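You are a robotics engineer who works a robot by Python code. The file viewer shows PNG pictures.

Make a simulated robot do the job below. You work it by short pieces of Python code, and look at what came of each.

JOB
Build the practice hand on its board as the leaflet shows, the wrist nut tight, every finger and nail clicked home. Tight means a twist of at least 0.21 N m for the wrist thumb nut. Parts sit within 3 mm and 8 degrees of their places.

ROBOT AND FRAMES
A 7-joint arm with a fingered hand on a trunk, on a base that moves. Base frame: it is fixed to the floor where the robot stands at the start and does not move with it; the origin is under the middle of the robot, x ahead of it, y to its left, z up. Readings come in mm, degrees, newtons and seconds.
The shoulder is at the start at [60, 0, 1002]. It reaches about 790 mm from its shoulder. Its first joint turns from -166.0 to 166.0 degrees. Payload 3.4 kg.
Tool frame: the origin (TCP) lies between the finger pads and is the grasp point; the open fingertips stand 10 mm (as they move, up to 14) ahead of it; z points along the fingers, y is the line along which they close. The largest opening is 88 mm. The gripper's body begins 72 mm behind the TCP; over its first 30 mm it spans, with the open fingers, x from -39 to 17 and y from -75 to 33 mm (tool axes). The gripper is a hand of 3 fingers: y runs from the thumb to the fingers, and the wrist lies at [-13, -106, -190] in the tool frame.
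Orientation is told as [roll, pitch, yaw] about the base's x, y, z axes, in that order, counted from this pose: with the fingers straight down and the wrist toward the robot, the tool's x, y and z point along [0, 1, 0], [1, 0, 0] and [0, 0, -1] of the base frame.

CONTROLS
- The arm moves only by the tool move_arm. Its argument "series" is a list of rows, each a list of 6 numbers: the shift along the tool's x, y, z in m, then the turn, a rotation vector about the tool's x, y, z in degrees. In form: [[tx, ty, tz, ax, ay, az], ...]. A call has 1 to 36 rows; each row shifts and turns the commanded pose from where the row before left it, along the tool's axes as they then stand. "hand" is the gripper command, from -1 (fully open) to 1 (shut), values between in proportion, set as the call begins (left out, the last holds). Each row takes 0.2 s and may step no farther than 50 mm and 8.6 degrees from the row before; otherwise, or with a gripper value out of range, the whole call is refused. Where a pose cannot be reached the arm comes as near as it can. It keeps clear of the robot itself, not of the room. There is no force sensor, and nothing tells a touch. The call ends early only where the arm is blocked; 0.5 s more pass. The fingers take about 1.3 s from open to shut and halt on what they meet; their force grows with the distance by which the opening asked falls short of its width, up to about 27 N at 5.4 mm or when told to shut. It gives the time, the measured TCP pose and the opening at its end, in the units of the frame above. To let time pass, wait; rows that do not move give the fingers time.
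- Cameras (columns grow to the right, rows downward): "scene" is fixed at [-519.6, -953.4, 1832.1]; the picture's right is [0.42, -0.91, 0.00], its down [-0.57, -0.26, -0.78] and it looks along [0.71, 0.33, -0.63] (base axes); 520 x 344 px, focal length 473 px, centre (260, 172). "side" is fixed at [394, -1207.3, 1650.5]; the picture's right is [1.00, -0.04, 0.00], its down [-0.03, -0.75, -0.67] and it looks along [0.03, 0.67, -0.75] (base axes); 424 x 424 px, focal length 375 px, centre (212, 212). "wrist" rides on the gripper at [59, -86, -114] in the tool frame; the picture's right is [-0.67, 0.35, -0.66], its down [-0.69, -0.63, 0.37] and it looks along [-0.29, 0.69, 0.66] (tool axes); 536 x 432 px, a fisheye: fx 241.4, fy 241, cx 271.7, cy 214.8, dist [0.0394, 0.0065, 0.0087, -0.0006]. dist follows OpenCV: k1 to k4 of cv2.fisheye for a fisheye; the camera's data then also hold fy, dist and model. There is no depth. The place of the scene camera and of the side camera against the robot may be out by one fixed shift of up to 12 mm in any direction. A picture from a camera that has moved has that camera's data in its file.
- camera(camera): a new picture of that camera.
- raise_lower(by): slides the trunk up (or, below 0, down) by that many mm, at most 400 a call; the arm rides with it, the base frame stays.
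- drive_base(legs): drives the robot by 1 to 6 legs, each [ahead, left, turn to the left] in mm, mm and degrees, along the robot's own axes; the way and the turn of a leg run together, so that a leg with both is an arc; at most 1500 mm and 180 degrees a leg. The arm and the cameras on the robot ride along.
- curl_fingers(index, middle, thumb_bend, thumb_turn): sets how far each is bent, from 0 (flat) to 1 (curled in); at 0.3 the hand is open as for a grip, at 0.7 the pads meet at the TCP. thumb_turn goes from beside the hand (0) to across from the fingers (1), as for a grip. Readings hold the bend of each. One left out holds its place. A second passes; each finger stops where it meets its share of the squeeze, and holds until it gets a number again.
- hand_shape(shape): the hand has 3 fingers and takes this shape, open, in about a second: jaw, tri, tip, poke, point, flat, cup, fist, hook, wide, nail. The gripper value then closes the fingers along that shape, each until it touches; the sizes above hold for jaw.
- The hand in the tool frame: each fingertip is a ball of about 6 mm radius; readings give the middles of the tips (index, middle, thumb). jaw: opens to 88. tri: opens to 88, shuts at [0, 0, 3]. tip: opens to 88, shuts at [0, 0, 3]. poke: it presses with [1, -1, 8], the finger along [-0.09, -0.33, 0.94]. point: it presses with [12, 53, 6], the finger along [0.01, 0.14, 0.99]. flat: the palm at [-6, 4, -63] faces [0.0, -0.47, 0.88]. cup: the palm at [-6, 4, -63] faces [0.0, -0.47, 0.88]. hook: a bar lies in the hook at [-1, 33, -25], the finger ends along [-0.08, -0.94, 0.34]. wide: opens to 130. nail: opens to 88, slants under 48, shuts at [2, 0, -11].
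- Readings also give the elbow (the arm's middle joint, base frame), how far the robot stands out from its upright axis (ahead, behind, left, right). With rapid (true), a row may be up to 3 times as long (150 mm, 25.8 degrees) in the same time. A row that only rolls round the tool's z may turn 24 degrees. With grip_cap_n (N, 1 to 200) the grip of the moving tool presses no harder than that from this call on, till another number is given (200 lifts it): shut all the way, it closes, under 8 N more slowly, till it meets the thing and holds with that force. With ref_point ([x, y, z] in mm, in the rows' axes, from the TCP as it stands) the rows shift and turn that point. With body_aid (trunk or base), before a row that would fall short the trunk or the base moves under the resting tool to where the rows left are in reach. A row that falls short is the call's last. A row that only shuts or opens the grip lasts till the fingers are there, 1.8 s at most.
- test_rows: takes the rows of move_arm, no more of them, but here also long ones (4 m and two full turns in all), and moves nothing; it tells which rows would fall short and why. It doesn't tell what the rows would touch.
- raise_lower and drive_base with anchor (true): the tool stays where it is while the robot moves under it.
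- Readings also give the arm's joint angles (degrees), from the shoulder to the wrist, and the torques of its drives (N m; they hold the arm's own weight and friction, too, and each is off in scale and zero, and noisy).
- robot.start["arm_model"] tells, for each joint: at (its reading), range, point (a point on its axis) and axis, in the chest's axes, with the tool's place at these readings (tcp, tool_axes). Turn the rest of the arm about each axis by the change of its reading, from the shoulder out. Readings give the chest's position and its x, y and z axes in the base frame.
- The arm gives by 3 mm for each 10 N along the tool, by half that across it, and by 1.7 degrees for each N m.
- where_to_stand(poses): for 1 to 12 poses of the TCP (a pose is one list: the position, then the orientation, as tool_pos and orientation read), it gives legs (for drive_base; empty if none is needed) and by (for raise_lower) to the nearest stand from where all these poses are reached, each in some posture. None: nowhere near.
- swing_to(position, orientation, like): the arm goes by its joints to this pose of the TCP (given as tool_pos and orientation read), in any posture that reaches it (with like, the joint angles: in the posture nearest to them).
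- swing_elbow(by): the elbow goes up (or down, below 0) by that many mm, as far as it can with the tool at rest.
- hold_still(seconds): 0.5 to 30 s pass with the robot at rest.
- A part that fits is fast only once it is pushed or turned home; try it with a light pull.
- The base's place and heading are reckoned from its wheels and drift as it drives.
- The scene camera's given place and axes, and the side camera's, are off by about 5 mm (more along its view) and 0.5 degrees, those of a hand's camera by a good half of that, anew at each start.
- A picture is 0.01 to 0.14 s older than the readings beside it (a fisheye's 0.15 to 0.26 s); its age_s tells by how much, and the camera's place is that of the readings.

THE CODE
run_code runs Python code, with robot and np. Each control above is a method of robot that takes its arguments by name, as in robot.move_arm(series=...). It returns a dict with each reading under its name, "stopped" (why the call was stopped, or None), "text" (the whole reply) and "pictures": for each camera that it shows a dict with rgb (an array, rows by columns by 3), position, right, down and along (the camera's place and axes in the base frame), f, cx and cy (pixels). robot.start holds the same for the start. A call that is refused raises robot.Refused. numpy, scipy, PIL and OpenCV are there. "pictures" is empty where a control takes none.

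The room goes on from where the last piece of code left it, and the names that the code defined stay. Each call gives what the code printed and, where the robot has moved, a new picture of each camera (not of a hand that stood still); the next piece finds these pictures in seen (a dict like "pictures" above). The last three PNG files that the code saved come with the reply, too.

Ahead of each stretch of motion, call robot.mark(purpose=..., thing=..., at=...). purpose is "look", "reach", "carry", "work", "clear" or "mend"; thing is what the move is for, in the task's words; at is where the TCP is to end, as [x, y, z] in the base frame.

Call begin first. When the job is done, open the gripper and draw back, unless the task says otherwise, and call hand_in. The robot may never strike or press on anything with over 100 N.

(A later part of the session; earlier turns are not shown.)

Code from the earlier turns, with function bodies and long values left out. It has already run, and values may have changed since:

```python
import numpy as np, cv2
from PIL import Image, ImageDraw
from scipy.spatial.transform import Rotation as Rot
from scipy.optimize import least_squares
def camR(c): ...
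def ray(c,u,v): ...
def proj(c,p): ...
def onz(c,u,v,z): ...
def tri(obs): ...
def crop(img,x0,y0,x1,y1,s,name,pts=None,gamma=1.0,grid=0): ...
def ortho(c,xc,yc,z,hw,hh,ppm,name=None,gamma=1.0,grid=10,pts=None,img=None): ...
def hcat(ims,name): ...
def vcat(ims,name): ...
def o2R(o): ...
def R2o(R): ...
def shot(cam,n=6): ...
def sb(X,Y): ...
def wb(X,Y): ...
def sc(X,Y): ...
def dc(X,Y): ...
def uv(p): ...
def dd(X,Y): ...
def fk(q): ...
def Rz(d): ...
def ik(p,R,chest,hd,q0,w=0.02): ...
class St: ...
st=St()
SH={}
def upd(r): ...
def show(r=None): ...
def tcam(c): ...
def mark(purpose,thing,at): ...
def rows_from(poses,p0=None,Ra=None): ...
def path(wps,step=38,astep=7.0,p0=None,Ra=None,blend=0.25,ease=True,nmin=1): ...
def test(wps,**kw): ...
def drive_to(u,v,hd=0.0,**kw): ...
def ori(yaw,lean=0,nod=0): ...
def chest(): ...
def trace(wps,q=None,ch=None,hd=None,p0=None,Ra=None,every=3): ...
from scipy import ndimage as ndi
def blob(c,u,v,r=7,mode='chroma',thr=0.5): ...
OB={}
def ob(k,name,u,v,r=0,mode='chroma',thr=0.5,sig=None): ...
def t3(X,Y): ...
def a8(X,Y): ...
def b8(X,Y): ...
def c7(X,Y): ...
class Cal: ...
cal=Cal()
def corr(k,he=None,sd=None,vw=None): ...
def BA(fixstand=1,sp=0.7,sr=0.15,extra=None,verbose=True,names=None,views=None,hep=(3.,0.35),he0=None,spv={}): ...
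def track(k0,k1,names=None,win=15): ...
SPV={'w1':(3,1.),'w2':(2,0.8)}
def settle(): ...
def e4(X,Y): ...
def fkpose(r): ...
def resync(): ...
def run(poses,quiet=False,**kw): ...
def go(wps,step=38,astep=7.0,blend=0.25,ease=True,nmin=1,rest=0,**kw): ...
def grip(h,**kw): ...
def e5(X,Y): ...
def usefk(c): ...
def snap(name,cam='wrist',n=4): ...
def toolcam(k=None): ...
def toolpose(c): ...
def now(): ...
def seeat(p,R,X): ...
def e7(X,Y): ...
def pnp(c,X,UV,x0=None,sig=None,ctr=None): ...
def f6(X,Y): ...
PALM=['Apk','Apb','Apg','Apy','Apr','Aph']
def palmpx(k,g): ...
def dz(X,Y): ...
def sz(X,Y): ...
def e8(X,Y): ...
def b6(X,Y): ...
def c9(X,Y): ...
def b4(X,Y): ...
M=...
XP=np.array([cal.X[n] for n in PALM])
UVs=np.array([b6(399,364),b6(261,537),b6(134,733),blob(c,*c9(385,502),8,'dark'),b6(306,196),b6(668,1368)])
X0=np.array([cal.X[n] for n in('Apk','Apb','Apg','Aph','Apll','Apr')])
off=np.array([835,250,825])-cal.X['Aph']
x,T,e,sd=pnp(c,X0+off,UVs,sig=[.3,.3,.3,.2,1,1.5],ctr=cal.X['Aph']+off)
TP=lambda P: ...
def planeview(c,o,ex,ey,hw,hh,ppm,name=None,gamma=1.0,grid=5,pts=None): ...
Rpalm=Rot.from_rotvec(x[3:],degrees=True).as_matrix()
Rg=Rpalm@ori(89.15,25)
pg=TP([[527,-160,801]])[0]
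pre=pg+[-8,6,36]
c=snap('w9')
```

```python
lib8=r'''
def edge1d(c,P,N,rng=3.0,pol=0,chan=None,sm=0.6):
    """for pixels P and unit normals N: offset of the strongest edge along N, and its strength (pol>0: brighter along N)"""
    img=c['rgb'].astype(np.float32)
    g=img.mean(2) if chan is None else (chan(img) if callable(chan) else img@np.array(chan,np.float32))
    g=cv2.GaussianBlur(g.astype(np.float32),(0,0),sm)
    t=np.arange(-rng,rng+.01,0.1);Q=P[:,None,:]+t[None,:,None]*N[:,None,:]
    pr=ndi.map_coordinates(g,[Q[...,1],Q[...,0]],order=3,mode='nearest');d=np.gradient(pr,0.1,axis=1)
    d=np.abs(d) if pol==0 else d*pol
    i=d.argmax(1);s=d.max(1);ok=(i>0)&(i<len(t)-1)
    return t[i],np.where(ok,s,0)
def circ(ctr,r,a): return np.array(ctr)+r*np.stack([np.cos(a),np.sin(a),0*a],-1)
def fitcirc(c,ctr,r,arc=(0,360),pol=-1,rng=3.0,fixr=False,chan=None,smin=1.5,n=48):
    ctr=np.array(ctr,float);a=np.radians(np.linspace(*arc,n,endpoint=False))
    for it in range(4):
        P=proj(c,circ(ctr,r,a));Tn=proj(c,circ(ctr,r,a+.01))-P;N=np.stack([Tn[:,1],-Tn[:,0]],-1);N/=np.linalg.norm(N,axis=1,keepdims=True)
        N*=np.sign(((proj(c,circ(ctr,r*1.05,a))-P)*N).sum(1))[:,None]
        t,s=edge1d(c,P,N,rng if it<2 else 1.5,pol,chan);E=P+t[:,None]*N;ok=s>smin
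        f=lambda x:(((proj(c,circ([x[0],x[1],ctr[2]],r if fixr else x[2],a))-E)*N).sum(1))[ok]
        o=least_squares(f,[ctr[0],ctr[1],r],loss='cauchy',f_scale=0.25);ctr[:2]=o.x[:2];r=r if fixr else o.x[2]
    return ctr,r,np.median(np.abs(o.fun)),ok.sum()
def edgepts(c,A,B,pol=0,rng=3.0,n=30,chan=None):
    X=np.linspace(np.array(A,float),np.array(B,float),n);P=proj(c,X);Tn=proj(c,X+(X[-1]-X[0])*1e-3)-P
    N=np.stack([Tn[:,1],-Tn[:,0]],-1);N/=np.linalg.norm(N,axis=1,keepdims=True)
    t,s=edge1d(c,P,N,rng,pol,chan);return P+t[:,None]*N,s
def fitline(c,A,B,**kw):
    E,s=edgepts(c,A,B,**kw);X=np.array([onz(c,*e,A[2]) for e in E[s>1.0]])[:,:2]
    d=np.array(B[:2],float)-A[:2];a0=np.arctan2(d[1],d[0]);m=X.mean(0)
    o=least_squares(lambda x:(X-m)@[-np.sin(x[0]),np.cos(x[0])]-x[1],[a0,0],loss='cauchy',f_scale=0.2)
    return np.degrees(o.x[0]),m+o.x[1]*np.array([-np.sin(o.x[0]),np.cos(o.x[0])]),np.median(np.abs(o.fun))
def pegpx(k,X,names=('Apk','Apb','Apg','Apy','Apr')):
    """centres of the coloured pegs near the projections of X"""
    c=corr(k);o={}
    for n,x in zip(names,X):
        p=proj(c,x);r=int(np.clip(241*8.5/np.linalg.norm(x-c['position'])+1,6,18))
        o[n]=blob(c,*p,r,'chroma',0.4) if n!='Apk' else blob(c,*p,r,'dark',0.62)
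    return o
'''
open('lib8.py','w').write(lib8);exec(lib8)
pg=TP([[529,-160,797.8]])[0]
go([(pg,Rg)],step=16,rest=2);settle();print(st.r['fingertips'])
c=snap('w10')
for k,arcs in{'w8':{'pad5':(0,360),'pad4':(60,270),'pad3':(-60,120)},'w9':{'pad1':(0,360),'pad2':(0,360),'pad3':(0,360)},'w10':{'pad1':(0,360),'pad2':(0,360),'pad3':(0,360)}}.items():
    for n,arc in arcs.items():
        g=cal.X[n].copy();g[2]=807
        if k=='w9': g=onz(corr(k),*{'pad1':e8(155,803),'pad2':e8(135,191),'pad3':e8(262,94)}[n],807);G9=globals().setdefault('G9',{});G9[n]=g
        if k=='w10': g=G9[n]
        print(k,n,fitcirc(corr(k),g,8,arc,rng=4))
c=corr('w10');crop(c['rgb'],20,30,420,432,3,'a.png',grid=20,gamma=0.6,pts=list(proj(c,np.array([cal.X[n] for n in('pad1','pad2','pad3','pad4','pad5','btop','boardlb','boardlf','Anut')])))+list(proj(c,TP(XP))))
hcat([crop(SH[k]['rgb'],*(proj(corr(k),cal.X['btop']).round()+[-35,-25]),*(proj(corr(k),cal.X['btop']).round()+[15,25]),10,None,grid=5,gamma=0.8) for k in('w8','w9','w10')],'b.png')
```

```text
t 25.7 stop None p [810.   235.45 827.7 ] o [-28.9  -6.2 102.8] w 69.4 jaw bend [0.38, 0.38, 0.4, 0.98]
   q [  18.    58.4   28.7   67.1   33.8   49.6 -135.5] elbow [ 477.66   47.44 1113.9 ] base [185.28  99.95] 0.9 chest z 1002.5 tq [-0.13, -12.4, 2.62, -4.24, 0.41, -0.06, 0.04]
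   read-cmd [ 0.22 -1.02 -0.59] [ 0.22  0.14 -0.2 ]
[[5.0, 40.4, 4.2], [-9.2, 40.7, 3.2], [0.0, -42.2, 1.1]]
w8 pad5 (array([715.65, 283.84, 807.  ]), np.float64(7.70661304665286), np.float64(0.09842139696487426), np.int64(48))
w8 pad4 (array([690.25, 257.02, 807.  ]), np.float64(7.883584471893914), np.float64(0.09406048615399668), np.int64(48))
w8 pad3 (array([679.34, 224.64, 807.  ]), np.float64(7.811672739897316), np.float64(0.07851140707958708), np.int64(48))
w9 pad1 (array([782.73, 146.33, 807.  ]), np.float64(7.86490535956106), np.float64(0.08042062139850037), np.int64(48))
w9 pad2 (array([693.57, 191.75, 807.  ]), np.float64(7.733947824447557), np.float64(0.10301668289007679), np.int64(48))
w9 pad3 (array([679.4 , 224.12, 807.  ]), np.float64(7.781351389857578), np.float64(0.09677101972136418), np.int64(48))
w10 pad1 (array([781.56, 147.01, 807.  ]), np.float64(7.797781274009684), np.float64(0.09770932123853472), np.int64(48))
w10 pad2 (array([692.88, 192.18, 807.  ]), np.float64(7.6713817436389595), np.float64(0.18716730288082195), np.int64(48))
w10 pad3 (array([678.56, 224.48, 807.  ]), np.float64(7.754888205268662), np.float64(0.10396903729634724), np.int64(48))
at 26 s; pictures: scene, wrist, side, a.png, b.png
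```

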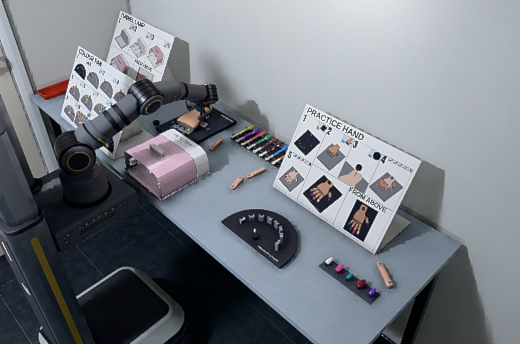

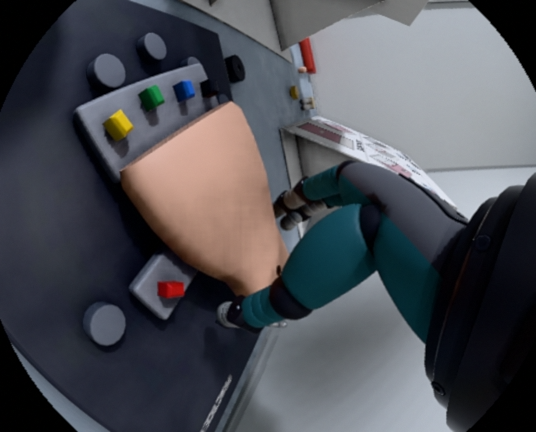

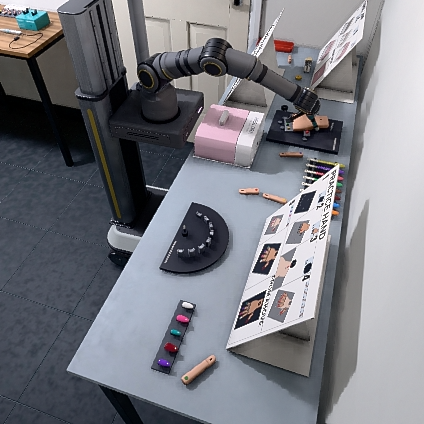

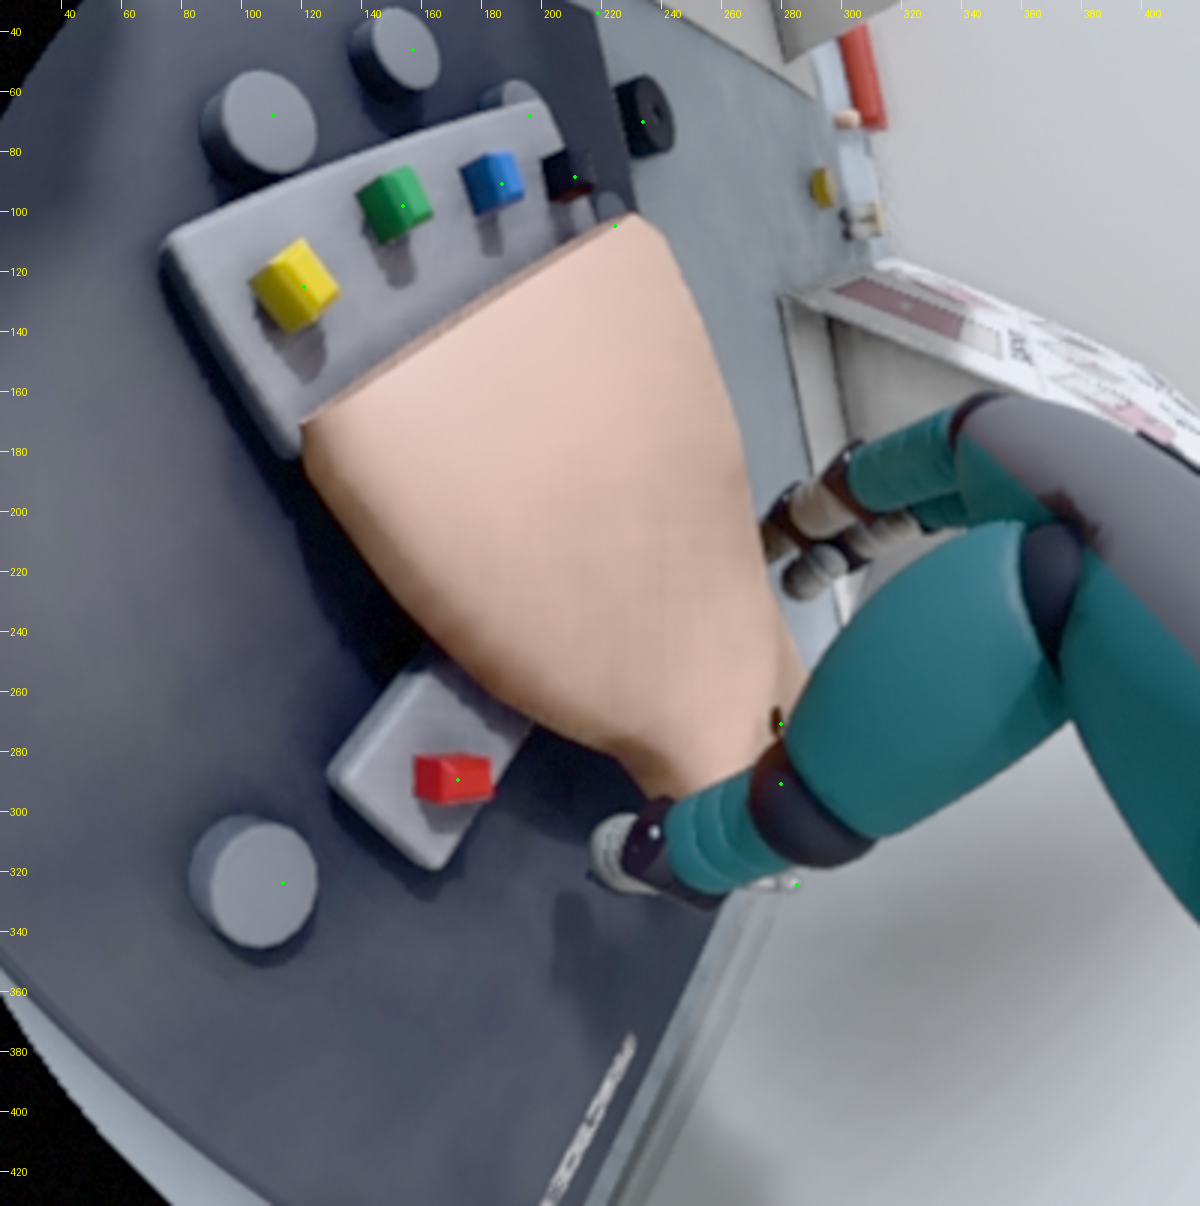

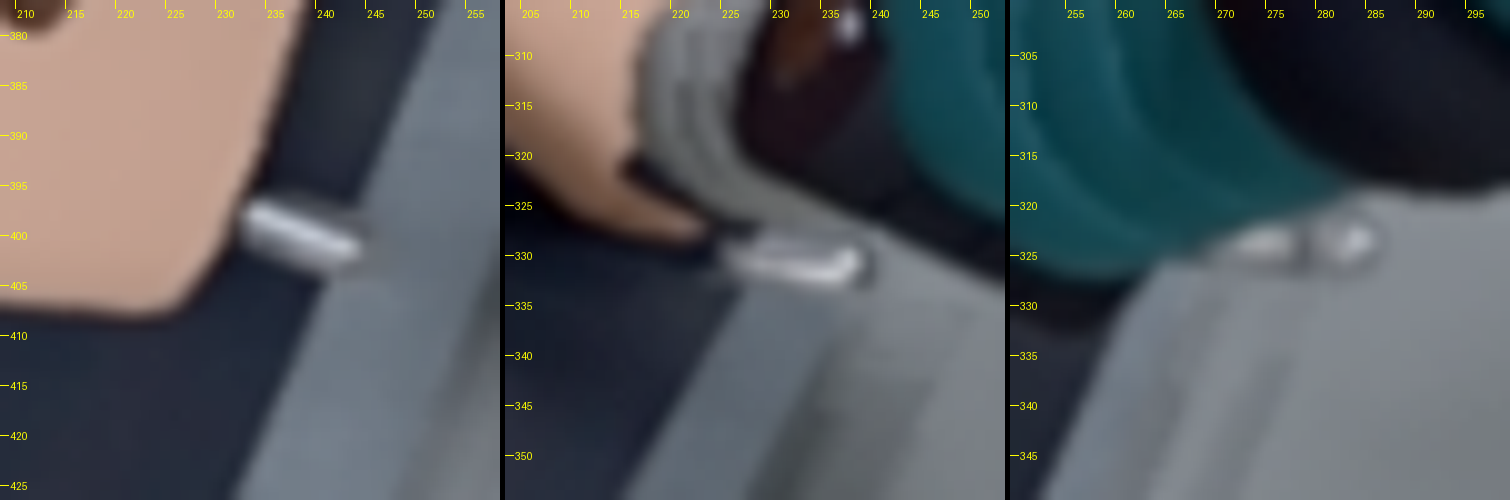

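```python
for k,arcs in{'w8':{'pad5':(0,360),'pad4':(60,270),'pad3':(-60,120)},'w9':{'pad1':(0,360),'pad2':(0,360),'pad3':(0,360)},'w10':{'pad1':(0,360),'pad2':(0,360),'pad3':(0,360)}}.items():
    for n,arc in arcs.items():
        g=cal.X[n].copy() if k=='w8' else G9[n].copy();g[2]=807
        ct=fitcirc(corr(k),g,7.8,arc,rng=4)[0];ob(k,n,*proj(corr(k),ct),sig=0.12)
for k in('d0','s0','w0','w1','w2','w7'):
    for n in('pad1','pad2','pad3','pad4','pad5'):
        if k in OB[n]: OB[n][k]=(OB[n][k][0],0.9)
ob('w8','btop',244.3,401.7,sig=0.4);ob('w9','btop',238,330.6,sig=0.4);ob('w10','btop',284.6,323.4,sig=0.4)
ob('w9','tunb',*e8(707,243));ob('w10','tunb',20+779/3-.5,30+298/3-.5);ob('w9','ynut',*e8(767,124));ob('w10','ynut',20+822/3-.5,30+187/3-.5)
ob('w9','boardlf',180,59.5);ob('w10','boardlf',217.7,33,sig=0.8)
XB=TP(XP)
for k in('w9','w10'):
    o=pegpx(k,XB[:5]);print(k,{n:(o[n]-proj(corr(k),XB[i])).round(1).tolist() for i,n in enumerate(o)})
    for n in o: 
        if n!='Apk': ob(k,'B'+n[1:],*o[n],sig=0.3)
for n,p in dict(Bpk=b6(399,364),Bpb=b6(261,537),Bpg=b6(134,733)).items(): ob('w8',n,*p,sig=0.3)
ob('w9','Bpk',*e8(416,191),sig=0.5);ob('w10','Bpk',20+569/3-.5,30+176/3-.5,sig=0.5)
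ob('w8','Bph',*c9(385,502),r=8,mode='dark',sig=0.15);ob('w9','Bph',*e8(625,670),r=7,mode='dark',sig=0.15);ob('w10','Bph',20+776/3-.5,30+720/3-.5,sig=0.6)
for i,n in enumerate(PALM): cal.X['B'+n[1:]]=XB[i]
def kabsch(A,B):
    a,b=A.mean(0),B.mean(0);R=Rot.align_vectors(B-b,A-a)[0].as_matrix();return R,b-R@a
def rigid(X,a,b,ns,s=0.15):
    A=np.array([X[a+n] for n in ns]);B=np.array([X[b+n] for n in ns]);R,t=kabsch(A,B);return ((A@R.T+t-B)/s).ravel()
PN6=['pk','pb','pg','py','pr','ph']
def ex(X,he):
    zp=np.array([X['pad%d'%i][2] for i in range(1,6)]);za=np.array([X['A'+n][2] for n in PN6[:5]])
    return np.r_[rigid(X,'A','B',PN6),(zp-zp.mean())/0.1,(za-za.mean())/0.15]
BA(spv=SPV,sp=0.7,sr=0.1,extra=ex)
for n in('Apk','Apb','Apg','Apy','Apr','Aph','Bpg','Bph','pad1','pad2','pad3','pad4','pad5','btop','bpin','boardrb','boardlb','boardlf','Anut'): print(n,cal.X[n],cal.sd[n])
zb=cal.X['pad1'][2]-6
print(fitline(corr('w8'),[*cal.X['boardlf'][:2]+[20,-.5],zb],[*cal.X['boardlb'][:2]-[15,-.4],zb]))
```

```text
w9 {'Apk': [4.2, -0.5], 'Apb': [-2.2, 1.0], 'Apg': [-2.1, 1.4], 'Apy': [-1.7, 1.8], 'Apr': [-0.8, 1.9]}
w10 {'Apk': [-0.2, -1.8], 'Apb': [-3.1, -0.4], 'Apg': [-3.0, -0.3], 'Apy': [-2.7, 0.5], 'Apr': [-1.5, -0.5]}
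cost 78.5 n 370 he [ 0.25  1.54  2.05 -0.33  0.38  0.12] +- [1.66 1.38 1.79 0.1  0.11 0.11]
{0: array([-1.03, -5.81,  0.35])}
d0 [ 6.15  0.54  3.31 -0.35 -0.35 -0.13] rms 0.39 []
s0 [ -1.15 -11.34   3.83  -0.25   0.08   0.33] rms 0.48 []
w0 [-0.   -0.   -0.03  0.02 -0.04  0.  ] rms 0.49 []
w1 [ 1.92 -1.92  0.08  0.03  0.06 -0.13] rms 0.42 []
w10 [ 0.43 -0.23  0.45 -0.   -0.03 -0.05] rms 0.25 []
w2 [-2.76  0.18  2.53  0.09  0.12 -1.98] rms 0.50 [('lamph', [-0.8, -1.3])]
w3b [ 0.09  0.12 -0.28  0.   -0.   -0.  ] rms 0.46 []
w4 [ 0.23 -0.04 -0.48 -0.01 -0.   -0.02] rms 0.30 []
w5 [-0.12  0.6   1.11  0.07  0.05 -0.  ] rms 0.38 []
w7 [ 0.15 -0.74 -0.58 -0.1  -0.04  0.04] rms 0.93 [('Anut', [1.8, -1.6]), ('tunb', [-1.7, 0.3])]
w8 [-0.22  0.09 -0.35 -0.05  0.02  0.01] rms 0.24 []
w9 [-0.36  0.33 -0.19  0.08 -0.01  0.01] rms 0.23 []
Apk [ 431.92 -126.39  792.  ] [1.36 1.54 2.11]
Apb [ 427.57 -146.79  792.09] [1.36 1.53 2.11]
Apg [ 424.07 -168.39  791.97] [1.36 1.53 2.12]
Apy [ 427.63 -189.97  792.02] [1.37 1.52 2.12]
Apr [ 492.32 -214.66  792.04] [1.4  1.53 2.12]
Aph [ 545.27 -160.54  805.54] [1.36 1.54 2.08]
Bpg [710.46 204.2  813.65] [1.37 1.58 2.04]
Bph [825.32 238.69 837.08] [1.37 1.61 2.03]
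pad1 [782.94 146.9  806.45] [1.4  1.59 2.04]
pad2 [694.21 192.09 806.44] [1.38 1.58 2.04]
pad3 [680.03 224.31 806.48] [1.38 1.58 2.04]
pad4 [690.87 256.53 806.45] [1.38 1.59 2.04]
pad5 [716.13 283.24 806.45] [1.37 1.61 2.04]
btop [869.97 230.13 834.89] [1.49 1.65 2.07]
bpin [809.9  232.51 808.86] [2.66 2.95 2.79]
boardrb [907.11 120.5  797.54] [2.7  2.51 2.68]
boardlb [910.57 307.31 799.9 ] [2.15 1.93 2.47]
boardlf [651.87 313.86 799.73] [1.44 1.72 2.15]
Anut [678.55 350.65 788.85] [1.45 1.88 2.4 ]
(np.float64(-1.3581206831615609), array([783.79, 310.82]), np.float64(0.08173688173973273))
at 26 s; pictures: none, as the robot has not moved
```

```python
XP=np.array([cal.X[n] for n in PALM])
for k in('w3b','w4','w5'):
    print(k,fitline(corr(k),[413.6,-192,788.5],[414.9,-125,788.5],pol=0,rng=2.5))
def palmpose(k,Rt,tt):
    """refine the palm's pose (A frame -> world) in picture k from the guess Rt,tt"""
    c=corr(k);X0=XP[:5]@Rt.T+tt;o=pegpx(k,X0[1:],PALM[1:5]);o2=pegpx(k,X0[1:],PALM[1:5])
    x,T,e,sd=pnp(c,X0[1:],np.array(list(o.values())),sig=[.2]*4,ctr=X0.mean(0))
    R,t=kabsch(XP,T(XP@Rt.T+tt));return R,t,e,o
RB,tB=kabsch(XP,np.array([cal.X['B'+n[1:]] for n in PALM]))
grip(1.0);print(st.r['fingertips'])
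c=snap('w11')
go([(st.cp+[0,0,14],None)],step=8,rest=2);print(st.r['fingertips'])
c=snap('w12');upd(robot.hold_still(seconds=1.0));show();print(st.r['fingertips']);c=snap('w13')
for k in('w10','w11','w12','w13'):
    g={'Apb':(184,90),'Apg':(152,97),'Apy':(118,125),'Apr':(171,289)}
    print(k,[blob(SH[k],*p,17,'chroma',0.4).round(2).tolist() for p in g.values()])
hcat([crop(SH[k]['rgb'],60,50,310,340,3,None,grid=20,gamma=0.7) for k in('w11','w13')],'a.png')
```

```text
w3b (np.float64(88.9815493527384), array([ 414.37, -158.21]), np.float64(0.0750283962177067))
w4 (np.float64(88.90523784047474), array([ 414.39, -158.13]), np.float64(0.1088605320936001))
w5 (np.float64(88.96161227776558), array([ 414.31, -158.14]), np.float64(0.05467047653546064))
t 28.3 stop None p [810.16 235.61 827.8 ] o [-28.9  -6.1 102.7] w 41.1 jaw bend [0.47, 0.48, 0.55, 1.0]
   q [  17.9   58.5   28.6   66.9   33.7   49.6 -135.4] elbow [ 476.81   43.22 1109.  ] base [185.28  99.95] 0.9 chest z 1002.5 tq [-1.57, -10.69, 2.63, -4.18, 0.4, -0.14, 0.11]
   read-cmd [ 0.38 -0.86 -0.49] [ 0.13  0.12 -0.3 ]
[[4.7, 30.9, 2.3], [-8.8, 29.4, 2.6], [-0.7, -27.8, 1.2]]
t 30.5 stop None p [810.42 237.29 842.  ] o [-28.9  -6.1 102.7] w 40.9 jaw bend [0.47, 0.48, 0.55, 1.0]
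   q [  18.1   56.6   28.8   67.4   33.6   50.3 -134.2] elbow [ 473.89   50.36 1119.9 ] base [185.28  99.95] 0.9 chest z 1002.5 tq [-0.16, -13.22, 3.19, -5.06, 0.6, 0.16, 0.12]
   read-cmd [ 0.64  0.82 -0.29] [ 0.13  0.12 -0.3 ]
[[4.7, 30.9, 2.3], [-8.8, 29.4, 2.6], [-0.7, -27.8, 1.2]]
t 31.5 stop None p [810.48 237.42 842.  ] o [-28.9  -6.1 102.7] w 40.7 jaw bend [0.47, 0.49, 0.55, 0.99]
   q [  18.    56.6   28.8   67.4   33.6   50.3 -134.2] elbow [ 473.89   50.36 1119.9 ] base [185.28  99.95] 0.9 chest z 1002.5 tq [-0.25, -12.9, 3.14, -5.21, 0.62, 0.13, 0.06]
[[4.7, 30.9, 2.3], [-8.8, 29.4, 2.6], [1.4, -28.3, 2.2]]
w10 [[183.83, 90.35], [150.81, 97.95], [118.07, 125.58], [170.72, 289.1]]
w11 [[181.31, 90.13], [148.0, 98.17], [115.03, 126.71], [170.29, 291.17]]
w12 [[180.87, 84.61], [153.06, 94.85], [120.99, 119.05], [164.94, 289.67]]
w13 [[183.12, 82.6], [156.02, 94.31], [109.18, 127.57], [161.1, 283.94]]
at 31 s; pictures: scene, wrist, side, a.png
```

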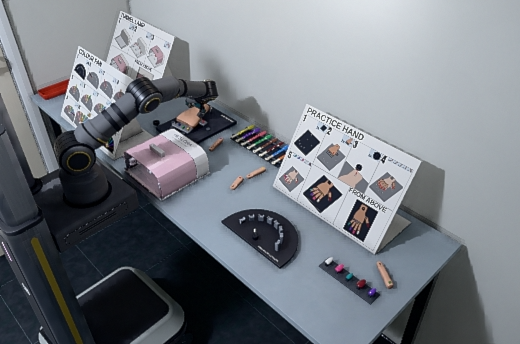

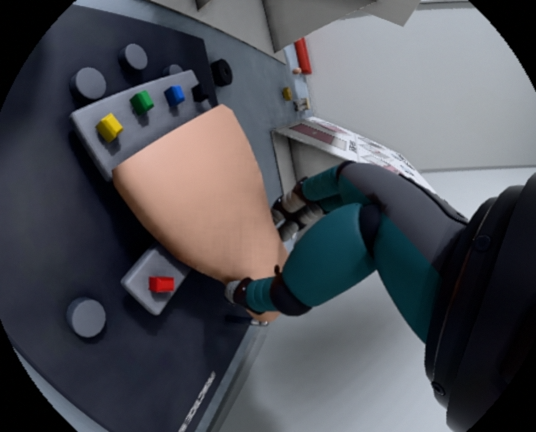

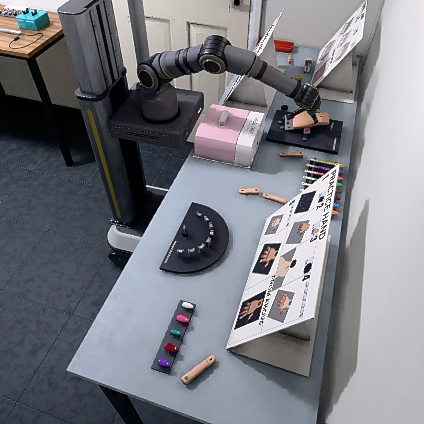

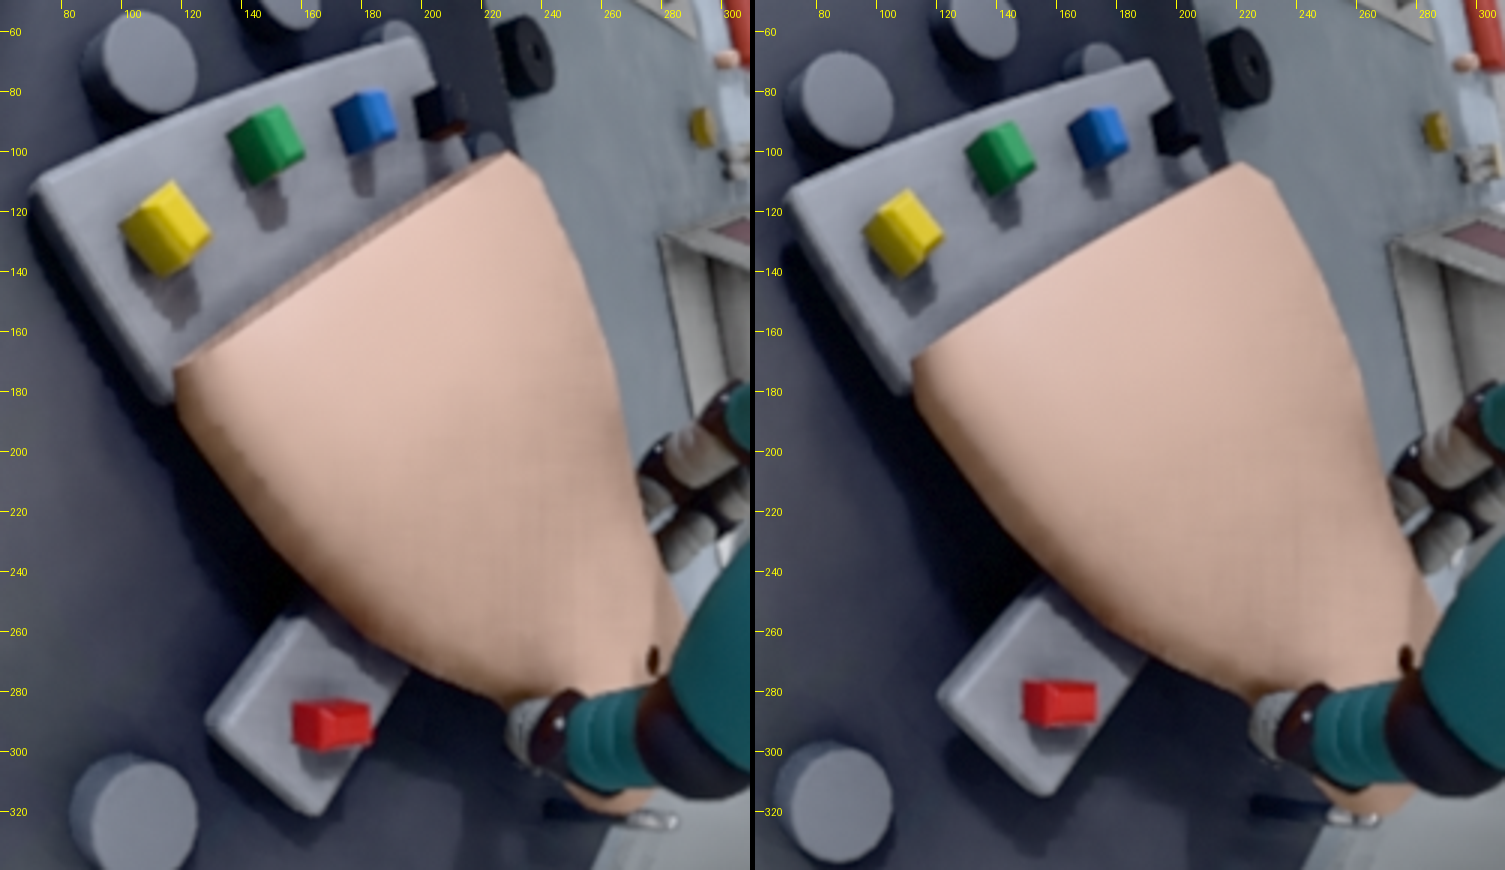

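```python
lib9=r'''
HUE={'Apb':(215,25),'Apg':(140,35),'Apy':(53,12),'Apr':(357,10)}
def hueblob(c,n,p,r=30,amin=20):
    s=3;x0,y0=int(p[0])-r,int(p[1])-r;m=2*r+1
    a=cv2.resize(cv2.getRectSubPix(c['rgb'].astype(np.float32),(m,m),(x0+r,y0+r)),None,fx=s,fy=s,interpolation=cv2.INTER_CUBIC).clip(0,255)
    h=cv2.cvtColor(a/255,cv2.COLOR_RGB2HSV);h0,dh=HUE[n];sat=(a.max(2)-a.min(2))/(a.max(2)+12)
    okh=np.abs((h[...,0]-h0+180)%360-180)<dh
    thr=0.5 if n!='Apg' else 0.42
    lab,k=ndi.label(okh&(sat>thr))
    if k==0: return None
    ar=ndi.sum(lab>0,lab,range(1,k+1));i=np.argmax(ar)+1
    if ar[i-1]<amin*s*s: return None
    Y,X=np.nonzero(lab==i);hull=cv2.convexHull(np.stack([X,Y],-1).astype(np.int32));M=cv2.moments(hull)
    return np.array([x0+(M['m10']/M['m00']+.5)/s-.5,y0+(M['m01']/M['m00']+.5)/s-.5])
def palmpose(k,Rt,tt,hole=True,c=None):
    c=c or corr(k);X0=XP@Rt.T+tt;ids=[];UV=[];sg=[]
    for i,n in enumerate(PALM[:5]):
        if n in HUE:
            p=hueblob(c,n,proj(c,X0[i]))
            if p is not None: ids.append(i);UV.append(p);sg.append(0.25)
    if hole is not False:
        p=proj(c,X0[5]) if hole is True else hole
        ids.append(5);UV.append(blob(c,*p,5,'dark'));sg.append(0.25)
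    x,T,e,sd=pnp(c,X0[ids],np.array(UV),sig=sg,ctr=X0[5])
    R,t=kabsch(XP,T(X0));return R,t,e,sd
'''
open('lib9.py','w').write(lib9);exec(lib9)
for k,h in(('w9',True),('w10',False),('w11',(277,270)),('w12',(277,270)),('w13',(277,270))):
    R,t,e,sd=palmpose(k,RB,tB+([0,0,10] if k in('w12','w13') else 0),h);p,Rt=toolpose(corr(k))
    print(k,SH[k]['r']['time_s'],Rot.from_matrix(R).as_euler('xyz',degrees=True),'hole',R@XP[5]+t,'green',R@XP[2]+t,'plate r bottom',R@[414,-198,784]+t,np.abs(e).max().round(2),sd)
print(robot.camera(camera='wrist')['text'][:200])
```

```text
w9 24.2 [ 5.5  -4.1  13.72] hole [825.39 238.77 836.96] green [710.48 204.02 814.06] plate r bottom [708.28 173.93 802.6 ] 0.16 [0.09 0.17 0.26 0.33 0.23 0.15]
w10 26.2 [ 5.38 -3.75 14.04] hole [825.33 239.22 836.38] green [710.49 203.75 814.23] plate r bottom [708.39 173.61 802.89] 0.2 [0.12 0.42 0.94 0.46 0.44 0.24]
w11 28.3 [ 4.73 -4.23 14.12] hole [825.43 237.47 836.92] green [710.86 201.72 813.85] plate r bottom [708.9  171.48 802.76] 0.65 [0.07 0.15 0.19 0.2  0.14 0.12]
w12 30.5 [ 5.08 -9.32 12.91] hole [824.68 236.78 852.26] green [711.83 204.12 818.6 ] plate r bottom [710.23 174.23 806.55] 0.64 [0.09 0.17 0.2  0.23 0.15 0.13]
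w13 31.5 [ 6.18 -9.47 10.77] hole [823.91 236.12 852.28] green [709.97 207.97 818.19] plate r bottom [707.35 178.39 805.58] 1.09 [0.09 0.17 0.2  0.24 0.15 0.14]
taken
at 31 s; pictures: none, as the robot has not moved
```

```python
R,t,e,sd=palmpose('w13',RB,tB+[0,0,10],(277,270))
for i in range(2):
    upd(robot.hold_still(seconds=1.0));show();print(st.r['fingertips']);k='w13_%d'%i;snap(k)
    R,t,e,sd=palmpose(k,R,t);print(k,SH[k]['r']['time_s'],Rot.from_matrix(R).as_euler('xyz',degrees=True),'hole',R@XP[5]+t,'green',R@XP[2]+t,'plate r bottom',R@[414,-198,784]+t,np.abs(e).max().round(2))
```

```text
t 32.5 stop None p [810.48 237.42 842.  ] o [-28.9  -6.1 102.7] w 40.7 jaw bend [0.47, 0.49, 0.55, 0.99]
   q [  18.    56.6   28.8   67.4   33.6   50.3 -134.2] elbow [ 473.89   50.36 1119.9 ] base [185.28  99.95] 0.9 chest z 1002.5 tq [-0.12, -12.72, 3.13, -5.13, 0.63, 0.08, 0.05]
[[4.7, 30.9, 2.3], [-8.8, 29.4, 2.6], [1.3, -28.3, 3.7]]
w13_0 32.5 [ 5.88 -9.56 10.95] hole [824.22 235.83 852.49] green [710.43 207.27 818.26] plate r bottom [707.91 177.62 805.78] 1.62
t 33.5 stop None p [810.48 237.42 842.  ] o [-28.9  -6.1 102.7] w 40.7 jaw bend [0.47, 0.49, 0.55, 1.0]
   q [  18.    56.6   28.8   67.4   33.6   50.3 -134.2] elbow [ 473.89   50.36 1119.9 ] base [185.28  99.95] 0.9 chest z 1002.5 tq [-0.16, -12.77, 3.02, -5.2, 0.61, 0.08, 0.07]
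[[4.7, 30.9, 2.3], [-8.8, 29.4, 2.6], [0.3, -29.3, 2.4]]
w13_1 33.5 [ 5.05 -9.75 12.8 ] hole [824.75 236.92 852.86] green [712.08 204.53 818.33] plate r bottom [710.52 174.65 806.24] 1.37
at 33 s; pictures: scene, wrist, side
```

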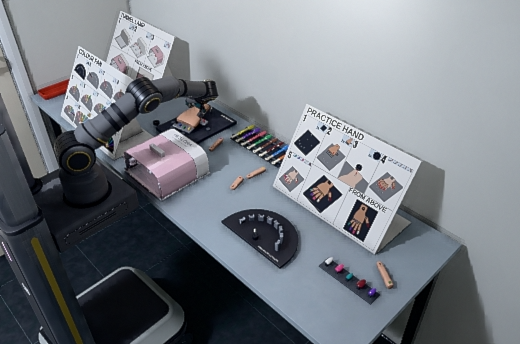

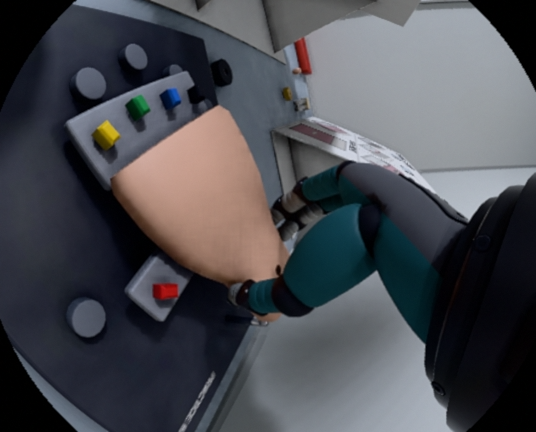

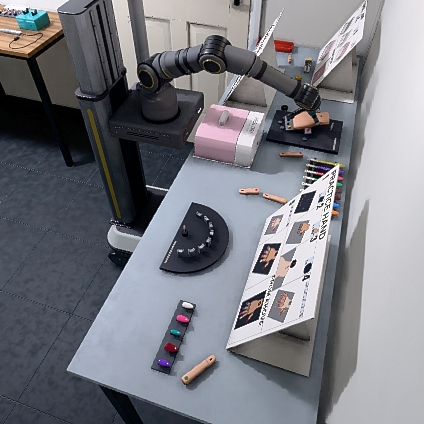

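```python
def inhand(k,R,t):
    p,Rt=toolpose(corr(k));return Rt.T@R,Rt.T@(t-p)
# mean of the last poses
Rm=Rot.from_euler('xyz',[5.55,-9.55,11.9],degrees=True).as_matrix();tm=np.array([824.4,236.4,852.5])-Rm@XP[5]
Rh,th=inhand('w13_1',Rm,tm)
Rgoal=Rz(-0.32)
def toolfor(hole,Rh,th,Rgoal=Rgoal):
    Rt=Rgoal@Rh.T;return np.array(hole)-Rt@(Rh@XP[5]+th),Rt
for h in([870,230,866],[870,230,824]):
    p,R_=toolfor(h,Rh,th);print(p,R2o(R_),test([(p,R_)])['text'][:200]);print(ik(p,R_,*chest(),st.q)[0])
p,R_=toolfor([842,234,867],Rh,th)
mark('carry','palm',toolfor([870,230,824],Rh,th)[0])
go([(p,R_)],step=12,astep=4,rest=2);print(st.r['fingertips'])
k='w14';snap(k);pp,Rt=toolpose(corr(k));R,t,e,sd=palmpose(k,Rt@Rh,Rt@th+pp)
print(Rot.from_matrix(R).as_euler('xyz',degrees=True),'hole',R@XP[5]+t,'green',R@XP[2]+t,np.abs(e).max().round(2))
```

```text
[856.83 231.98 858.7 ] [-19.3   -0.6   89.54] every row is in reach
fingertips at the last pose, as now bent (base frame): [[892.0, -35.0, 855.0], [904.0, -41.0, 860.0], [876.0, -92.0, 857.0]]
[   4.67   64.89   16.94   40.45   25.66   59.02 -105.1 ]
[856.83 231.98 816.7 ] [-19.3   -0.6   89.54] every row is in reach
fingertips at the last pose, as now bent (base frame): [[892.0, -35.0, 813.0], [904.0, -41.0, 817.0], [876.0, -92.0, 815.0]]
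[   4.87   68.66   17.08   41.54   26.64   55.26 -108.52]
t 35.4 stop None p [831.17 234.92 859.7 ] o [-19.2  -0.6  89.4] w 40.7 jaw bend [0.47, 0.49, 0.55, 1.0]
   q [   7.3   56.    18.2   56.5   27.9   52.7 -108.2] elbow [ 480.62   86.51 1120.  ] base [185.28  99.95] 0.9 chest z 1002.5 tq [0.29, -14.03, 2.34, -5.58, 0.63, -0.22, 0.04]
   read-cmd [ 2.34 -1.06 -0.  ] [ 0.    0.1  -0.14]
[[4.7, 30.9, 2.3], [-8.8, 29.4, 2.6], [0.3, -29.3, 2.4]]
[-0.57 -0.03  0.55] hole [845.81 233.74 867.92] green [724.7  224.58 854.37] 0.75
at 35 s; pictures: scene, wrist, side
```

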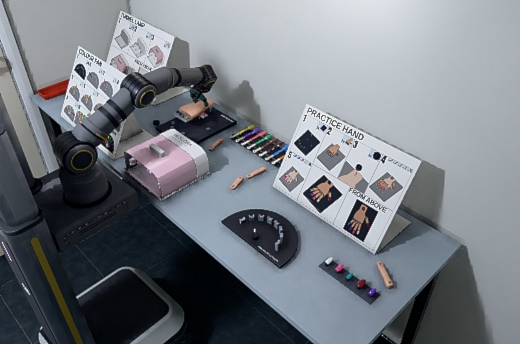

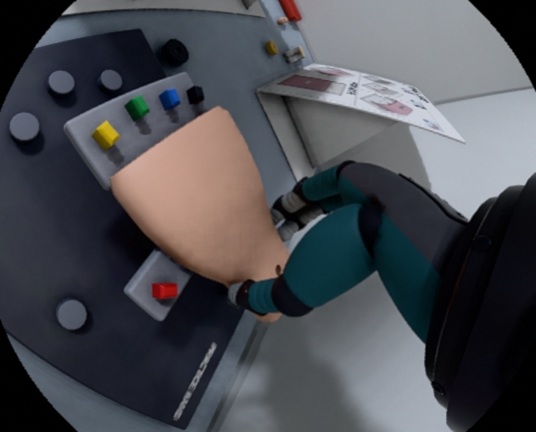

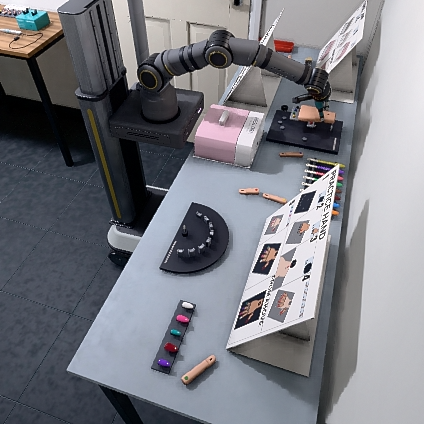

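```python
libA=r'''
def padfix(k,pads,verbose=True,extra=(),sp=1.5,sr=0.12,rng=4):
    """refine view k from the pads' rims (and extra (X,uv,sig) points); returns the corrected camera"""
    obs=list(extra)
    for n,arc in pads.items():
        ct,r,e,m=fitcirc(corr(k),cal.X[n],7.8,arc,rng=rng,fixr=arc!=(0,360))
        if verbose: print('  ',n,(ct-cal.X[n])[:2],round(r,2),round(e,2),m)
        obs.append((cal.X[n],proj(corr(k),ct),0.15));OB[n][k]=(proj(corr(k),ct),0.15)
    def f(v): 
        c=corr(k,vw=v);return np.r_[np.ravel([(proj(c,X)-u)/s for X,u,s in obs]),v[:3]/sp,v[3:]/sr]
    s=least_squares(f,np.zeros(6));cal.view[k]=s.x
    if verbose: print('view',k,s.x,'res',np.abs(s.fun[:-6]).max().round(1))
    return corr(k)
'''
open('libA.py','w').write(libA);exec(libA)
F=(0,360)
c=padfix('w14',{'pad1':F,'pad2':F,'pad3':F,'pad4':F})
R,t,e,sd=palmpose('w14',R,t);print(Rot.from_matrix(R).as_euler('xyz',degrees=True),'hole',R@XP[5]+t,e,sd)
R2,t2,e,sd=palmpose('w14',R,t,False);print(Rot.from_matrix(R2).as_euler('xyz',degrees=True),'hole',R2@XP[5]+t2,e,sd)
hcat([crop(SH[k]['rgb'],262,255,294,287,14,None,grid=5,pts=[proj(c,R@XP[5]+t),proj(c,R2@XP[5]+t2)] if k=='w14' else None) for k in('w11','w13_1','w14')],'a.png')
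crop(c['rgb'],0,20,300,432,3,'b.png',gamma=0.6,pts=proj(c,np.array([cal.X[n] for n in('pad1','pad2','pad3','pad4','btop','boardrb','boardlf')]+list(XP@R.T+t))))
```

```text
pad1 [-0.2   0.46] 7.82 0.09 48
   pad2 [-0.24  0.44] 7.69 0.09 48
   pad3 [-0.22  0.4 ] 7.71 0.09 48
   pad4 [-0.4   0.46] 7.75 0.1 48
view w14 [ 0.23 -0.39 -0.02 -0.02  0.01 -0.04] res 0.8
[-0.24 -0.67  0.39] hole [845.92 233.05 869.06] [[ 0.59  0.33]
 [-0.1   0.35]
 [-0.26 -0.46]
 [-0.17  0.38]
 [-0.02 -0.64]] [0.07 0.15 0.22 0.25 0.15 0.11]
[-0.94  1.28  1.19] hole [846.21 234.49 865.4 ] [[ 0.05 -0.1 ]
 [-0.15  0.14]
 [ 0.12 -0.07]
 [-0.02  0.03]] [0.13 0.36 1.25 0.41 0.68 0.22]
at 35 s; pictures: a.png, b.png
```

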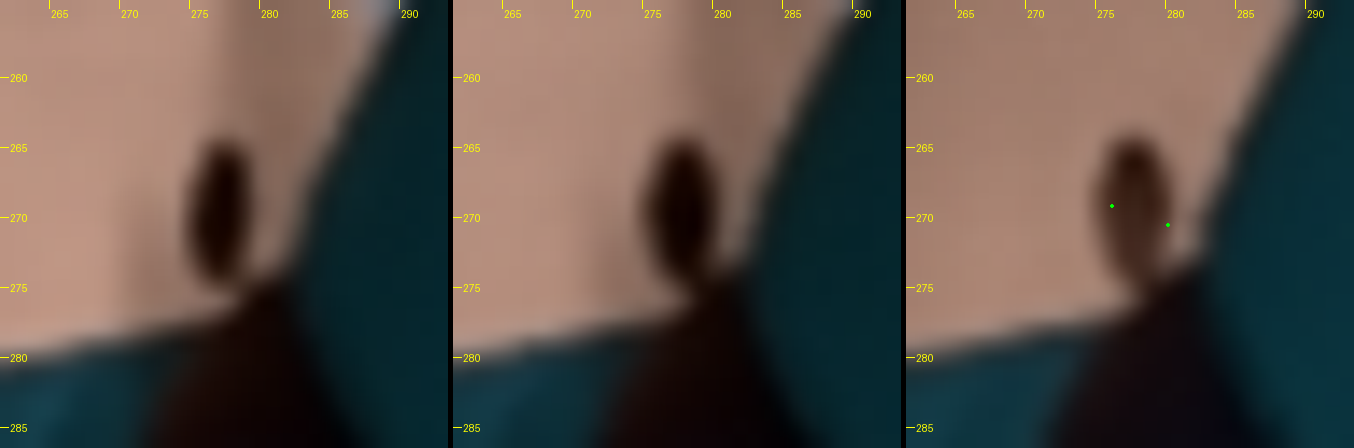

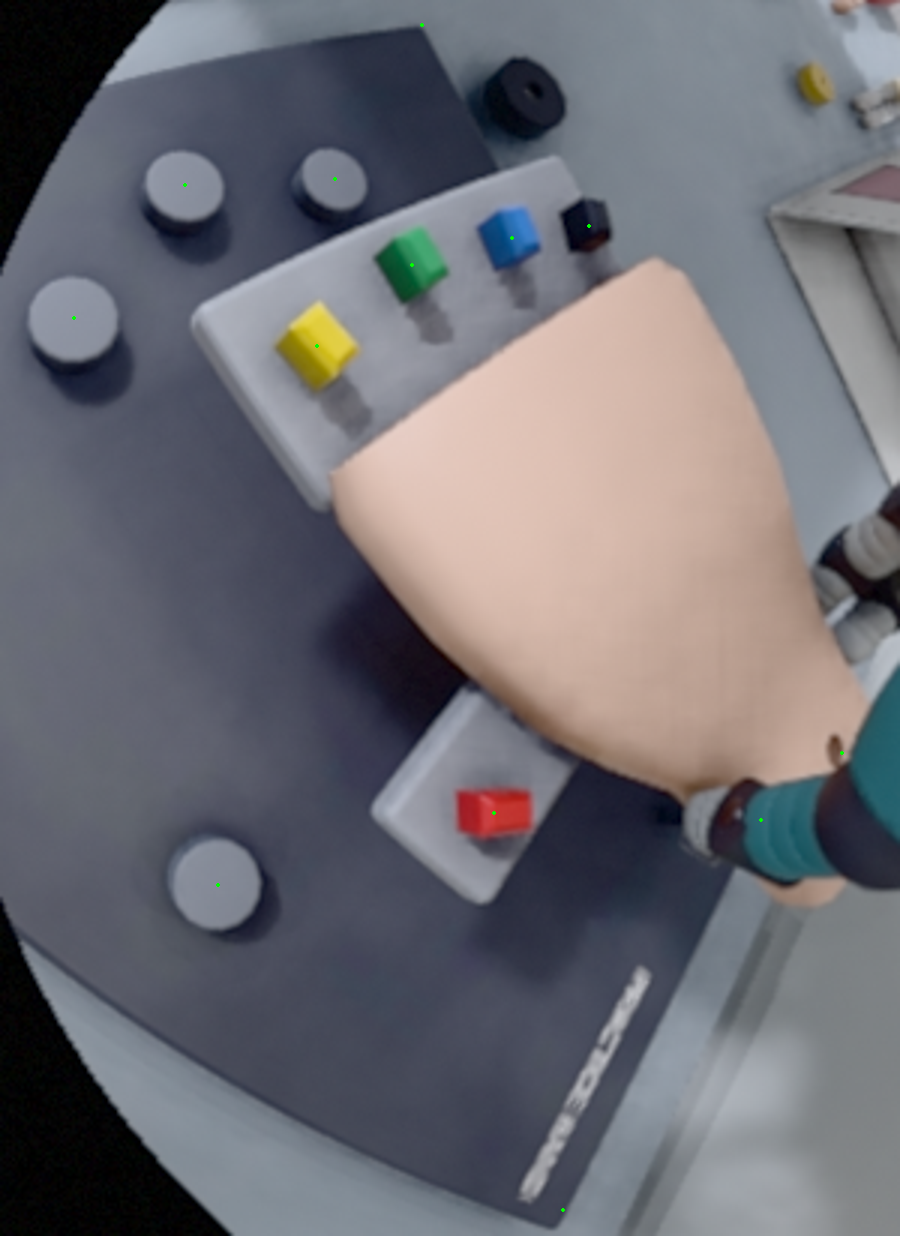

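```python
def holepx(k,R,t,g=None):
    c=corr(k);h=R@XP[5]+t
    if g is not None: h=onz(c,*g,h[2])
    ct,r,e,m=fitcirc(c,h,3.4,(0,360),pol=1,rng=1.8,smin=5);return proj(c,ct),r,e,m
def palmpose(k,Rt,tt,hole=None):
    c=corr(k);X0=XP@Rt.T+tt;ids=[];UV=[];sg=[]
    for i,n in enumerate(PALM[:5]):
        if n in HUE:
            p=hueblob(c,n,proj(c,X0[i]))
            if p is not None: ids.append(i);UV.append(p);sg.append(0.25)
    if hole is not None: ids.append(5);UV.append(hole);sg.append(0.15)
    x,T,e,sd=pnp(c,X0[ids],np.array(UV),sig=sg,ctr=X0[5])
    R,t=kabsch(XP,T(X0));return R,t,e,sd
h=holepx('w14',R,t,(277.7,269.9));print(h)
R,t,e,sd=palmpose('w14',R,t,h[0]);print(Rot.from_matrix(R).as_euler('xyz',degrees=True),'hole',R@XP[5]+t,e,sd)
BOLT=cal.X['btop'].copy()
def shift_to(R,t,hole,Rgoal=Rgoal,g=1.0):
    dR=Rot.from_rotvec(Rot.from_matrix(Rgoal@R.T).as_rotvec()*g).as_matrix();h=R@XP[5]+t;pt=toolpose(corr(k))[0]
    return st.cp+(np.array(hole)+dR@(pt-h))-pt,dR@st.cR
p,R_=shift_to(R,t,[BOLT[0],BOLT[1],862.5])
go([(p,R_)],step=12,astep=4,rest=2);settle();print(st.r['fingertips'])
Rh,th=inhand('w14',R,t)
k='w15';snap(k);c=padfix(k,{'pad1':F,'pad2':F,'pad3':F,'pad4':F});pp,Rt=toolpose(c);R,t=Rt@Rh,Rt@th+pp
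h=holepx(k,R,t,(277.7,269.9));print(h)
R,t,e,sd=palmpose(k,R,t,h[0]);print(Rot.from_matrix(R).as_euler('xyz',degrees=True),'hole',R@XP[5]+t,'bottom-bolt',R@(XP[5]-[0,0,24])+t-BOLT,np.abs(e).max().round(2))
```

```text
(array([277.79, 269.51]), np.float64(3.1549061322352645), np.float64(0.09980681762876731), np.int64(44))
[-0.61  0.55  0.98] hole [846.09 234.12 866.76] [[ 0.22 -0.02]
 [-0.17  0.21]
 [-0.04 -0.16]
 [ 0.04  0.02]
 [-0.01 -0.02]] [0.07 0.11 0.14 0.24 0.12 0.1 ]
t 36.6 stop None p [855.19 231.99 856.4 ] o [-19.9  -1.   87.9] w 40.7 jaw bend [0.47, 0.49, 0.55, 1.0]
   q [   5.5   62.9   17.    44.6   26.9   56.  -105.6] elbow [ 489.86   90.07 1091.  ] base [185.28  99.95] 0.9 chest z 1002.5 tq [-0.05, -14.75, 1.81, -5.55, 0.59, -0.25, 0.06]
   read-cmd [ 2.42 -0.36  1.09] [-0.23 -0.06 -0.35]
[[4.7, 30.9, 2.3], [-8.8, 29.4, 2.6], [0.3, -29.3, 2.4]]
   pad1 [-0.38  0.71] 7.8 0.09 48
   pad2 [-1.   -0.19] 8.61 0.13 11
   pad3 [-0.36  0.51] 7.77 0.02 29
   pad4 [-0.47  0.6 ] 7.76 0.1 48
view w15 [ 0.48 -0.45 -0.17  0.01  0.02 -0.13] res 8.7
(array([277.54, 269.32]), np.float64(3.2745466204750744), np.float64(0.09917630726339009), np.int64(45))
[-0.07 -0.18 -0.46] hole [870.12 230.69 863.68] bottom-bolt [0.23 0.53 4.79] 0.22
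at 37 s; pictures: scene, wrist, side
```

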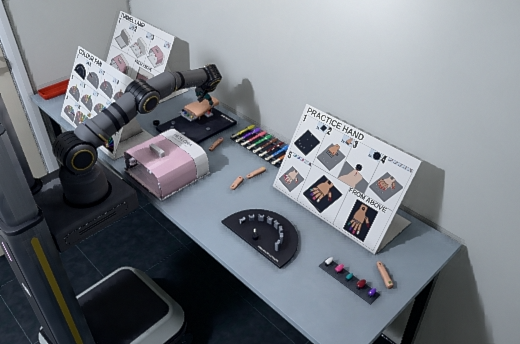

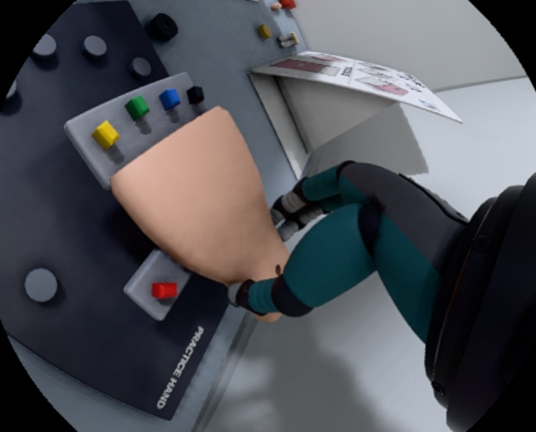

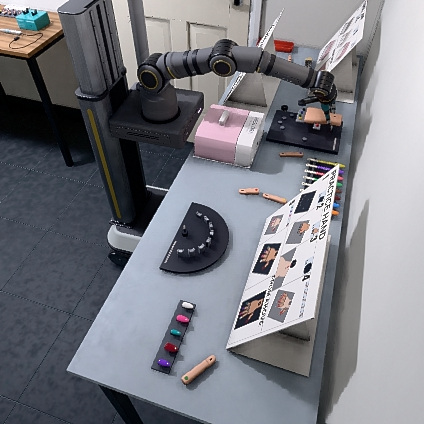

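```python
OB['pad2'].pop('w15');OB['pad3'].pop('w15');cal.view.pop('w15')
def meas(k,pads,Rh,th,g=(277.6,269.4)):
    c=padfix(k,pads,verbose=False);pp,Rt=toolpose(c);R,t=Rt@Rh,Rt@th+pp
    h=holepx(k,R,t,g);R,t,e,sd=palmpose(k,R,t,h[0])
    print(k,'view',cal.view[k],'holepx',h[0],'rpy',Rot.from_matrix(R).as_euler('xyz',degrees=True),'hole',R@XP[5]+t,'bottom-bolt',R@(XP[5]-[0,0,24])+t-BOLT,np.abs(e).max().round(2))
    return R,t
R,t=meas('w15',{'pad1':F,'pad4':F,'pad5':F},Rh,th)
k='w15';p,R_=shift_to(R,t,[BOLT[0],BOLT[1],861.5],g=0)
go([(p,R_),(p-[0,0,14],None)],step=4,blend=0,rest=2)
k='w16';snap(k);R,t=meas(k,{'pad1':F,'pad4':F,'pad5':F},Rh,th)
```

```text
w15 view [ 0.37 -0.68  0.04 -0.01 -0.   -0.05] holepx [277.54 269.31] rpy [-0.08 -0.2  -0.37] hole [869.92 230.6  863.91] bottom-bolt [0.04 0.44 5.02] 0.22
t 38.9 stop None p [855.18 230.5  839.7 ] o [-20.   -1.2  88.1] w 40.7 jaw bend [0.47, 0.49, 0.55, 1.0]
   q [   6.    64.    17.6   45.8   27.2   54.  -107.4] elbow [ 493.66   90.13 1086.9 ] base [185.28  99.95] 0.9 chest z 1002.5 tq [0.57, -12.2, 1.1, -4.67, 0.08, -0.05, 0.09]
   read-cmd [ 2.36 -1.37  0.8 ] [-0.03 -0.17 -0.15]
w16 view [-0.06 -0.62 -0.43 -0.02  0.    0.01] holepx [278.38 268.66] rpy [-0.42 -4.07 -0.27] hole [868.68 229.55 848.28] bottom-bolt [  0.41  -0.76 -10.55] 0.18
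at 39 s; pictures: scene, wrist, side
```

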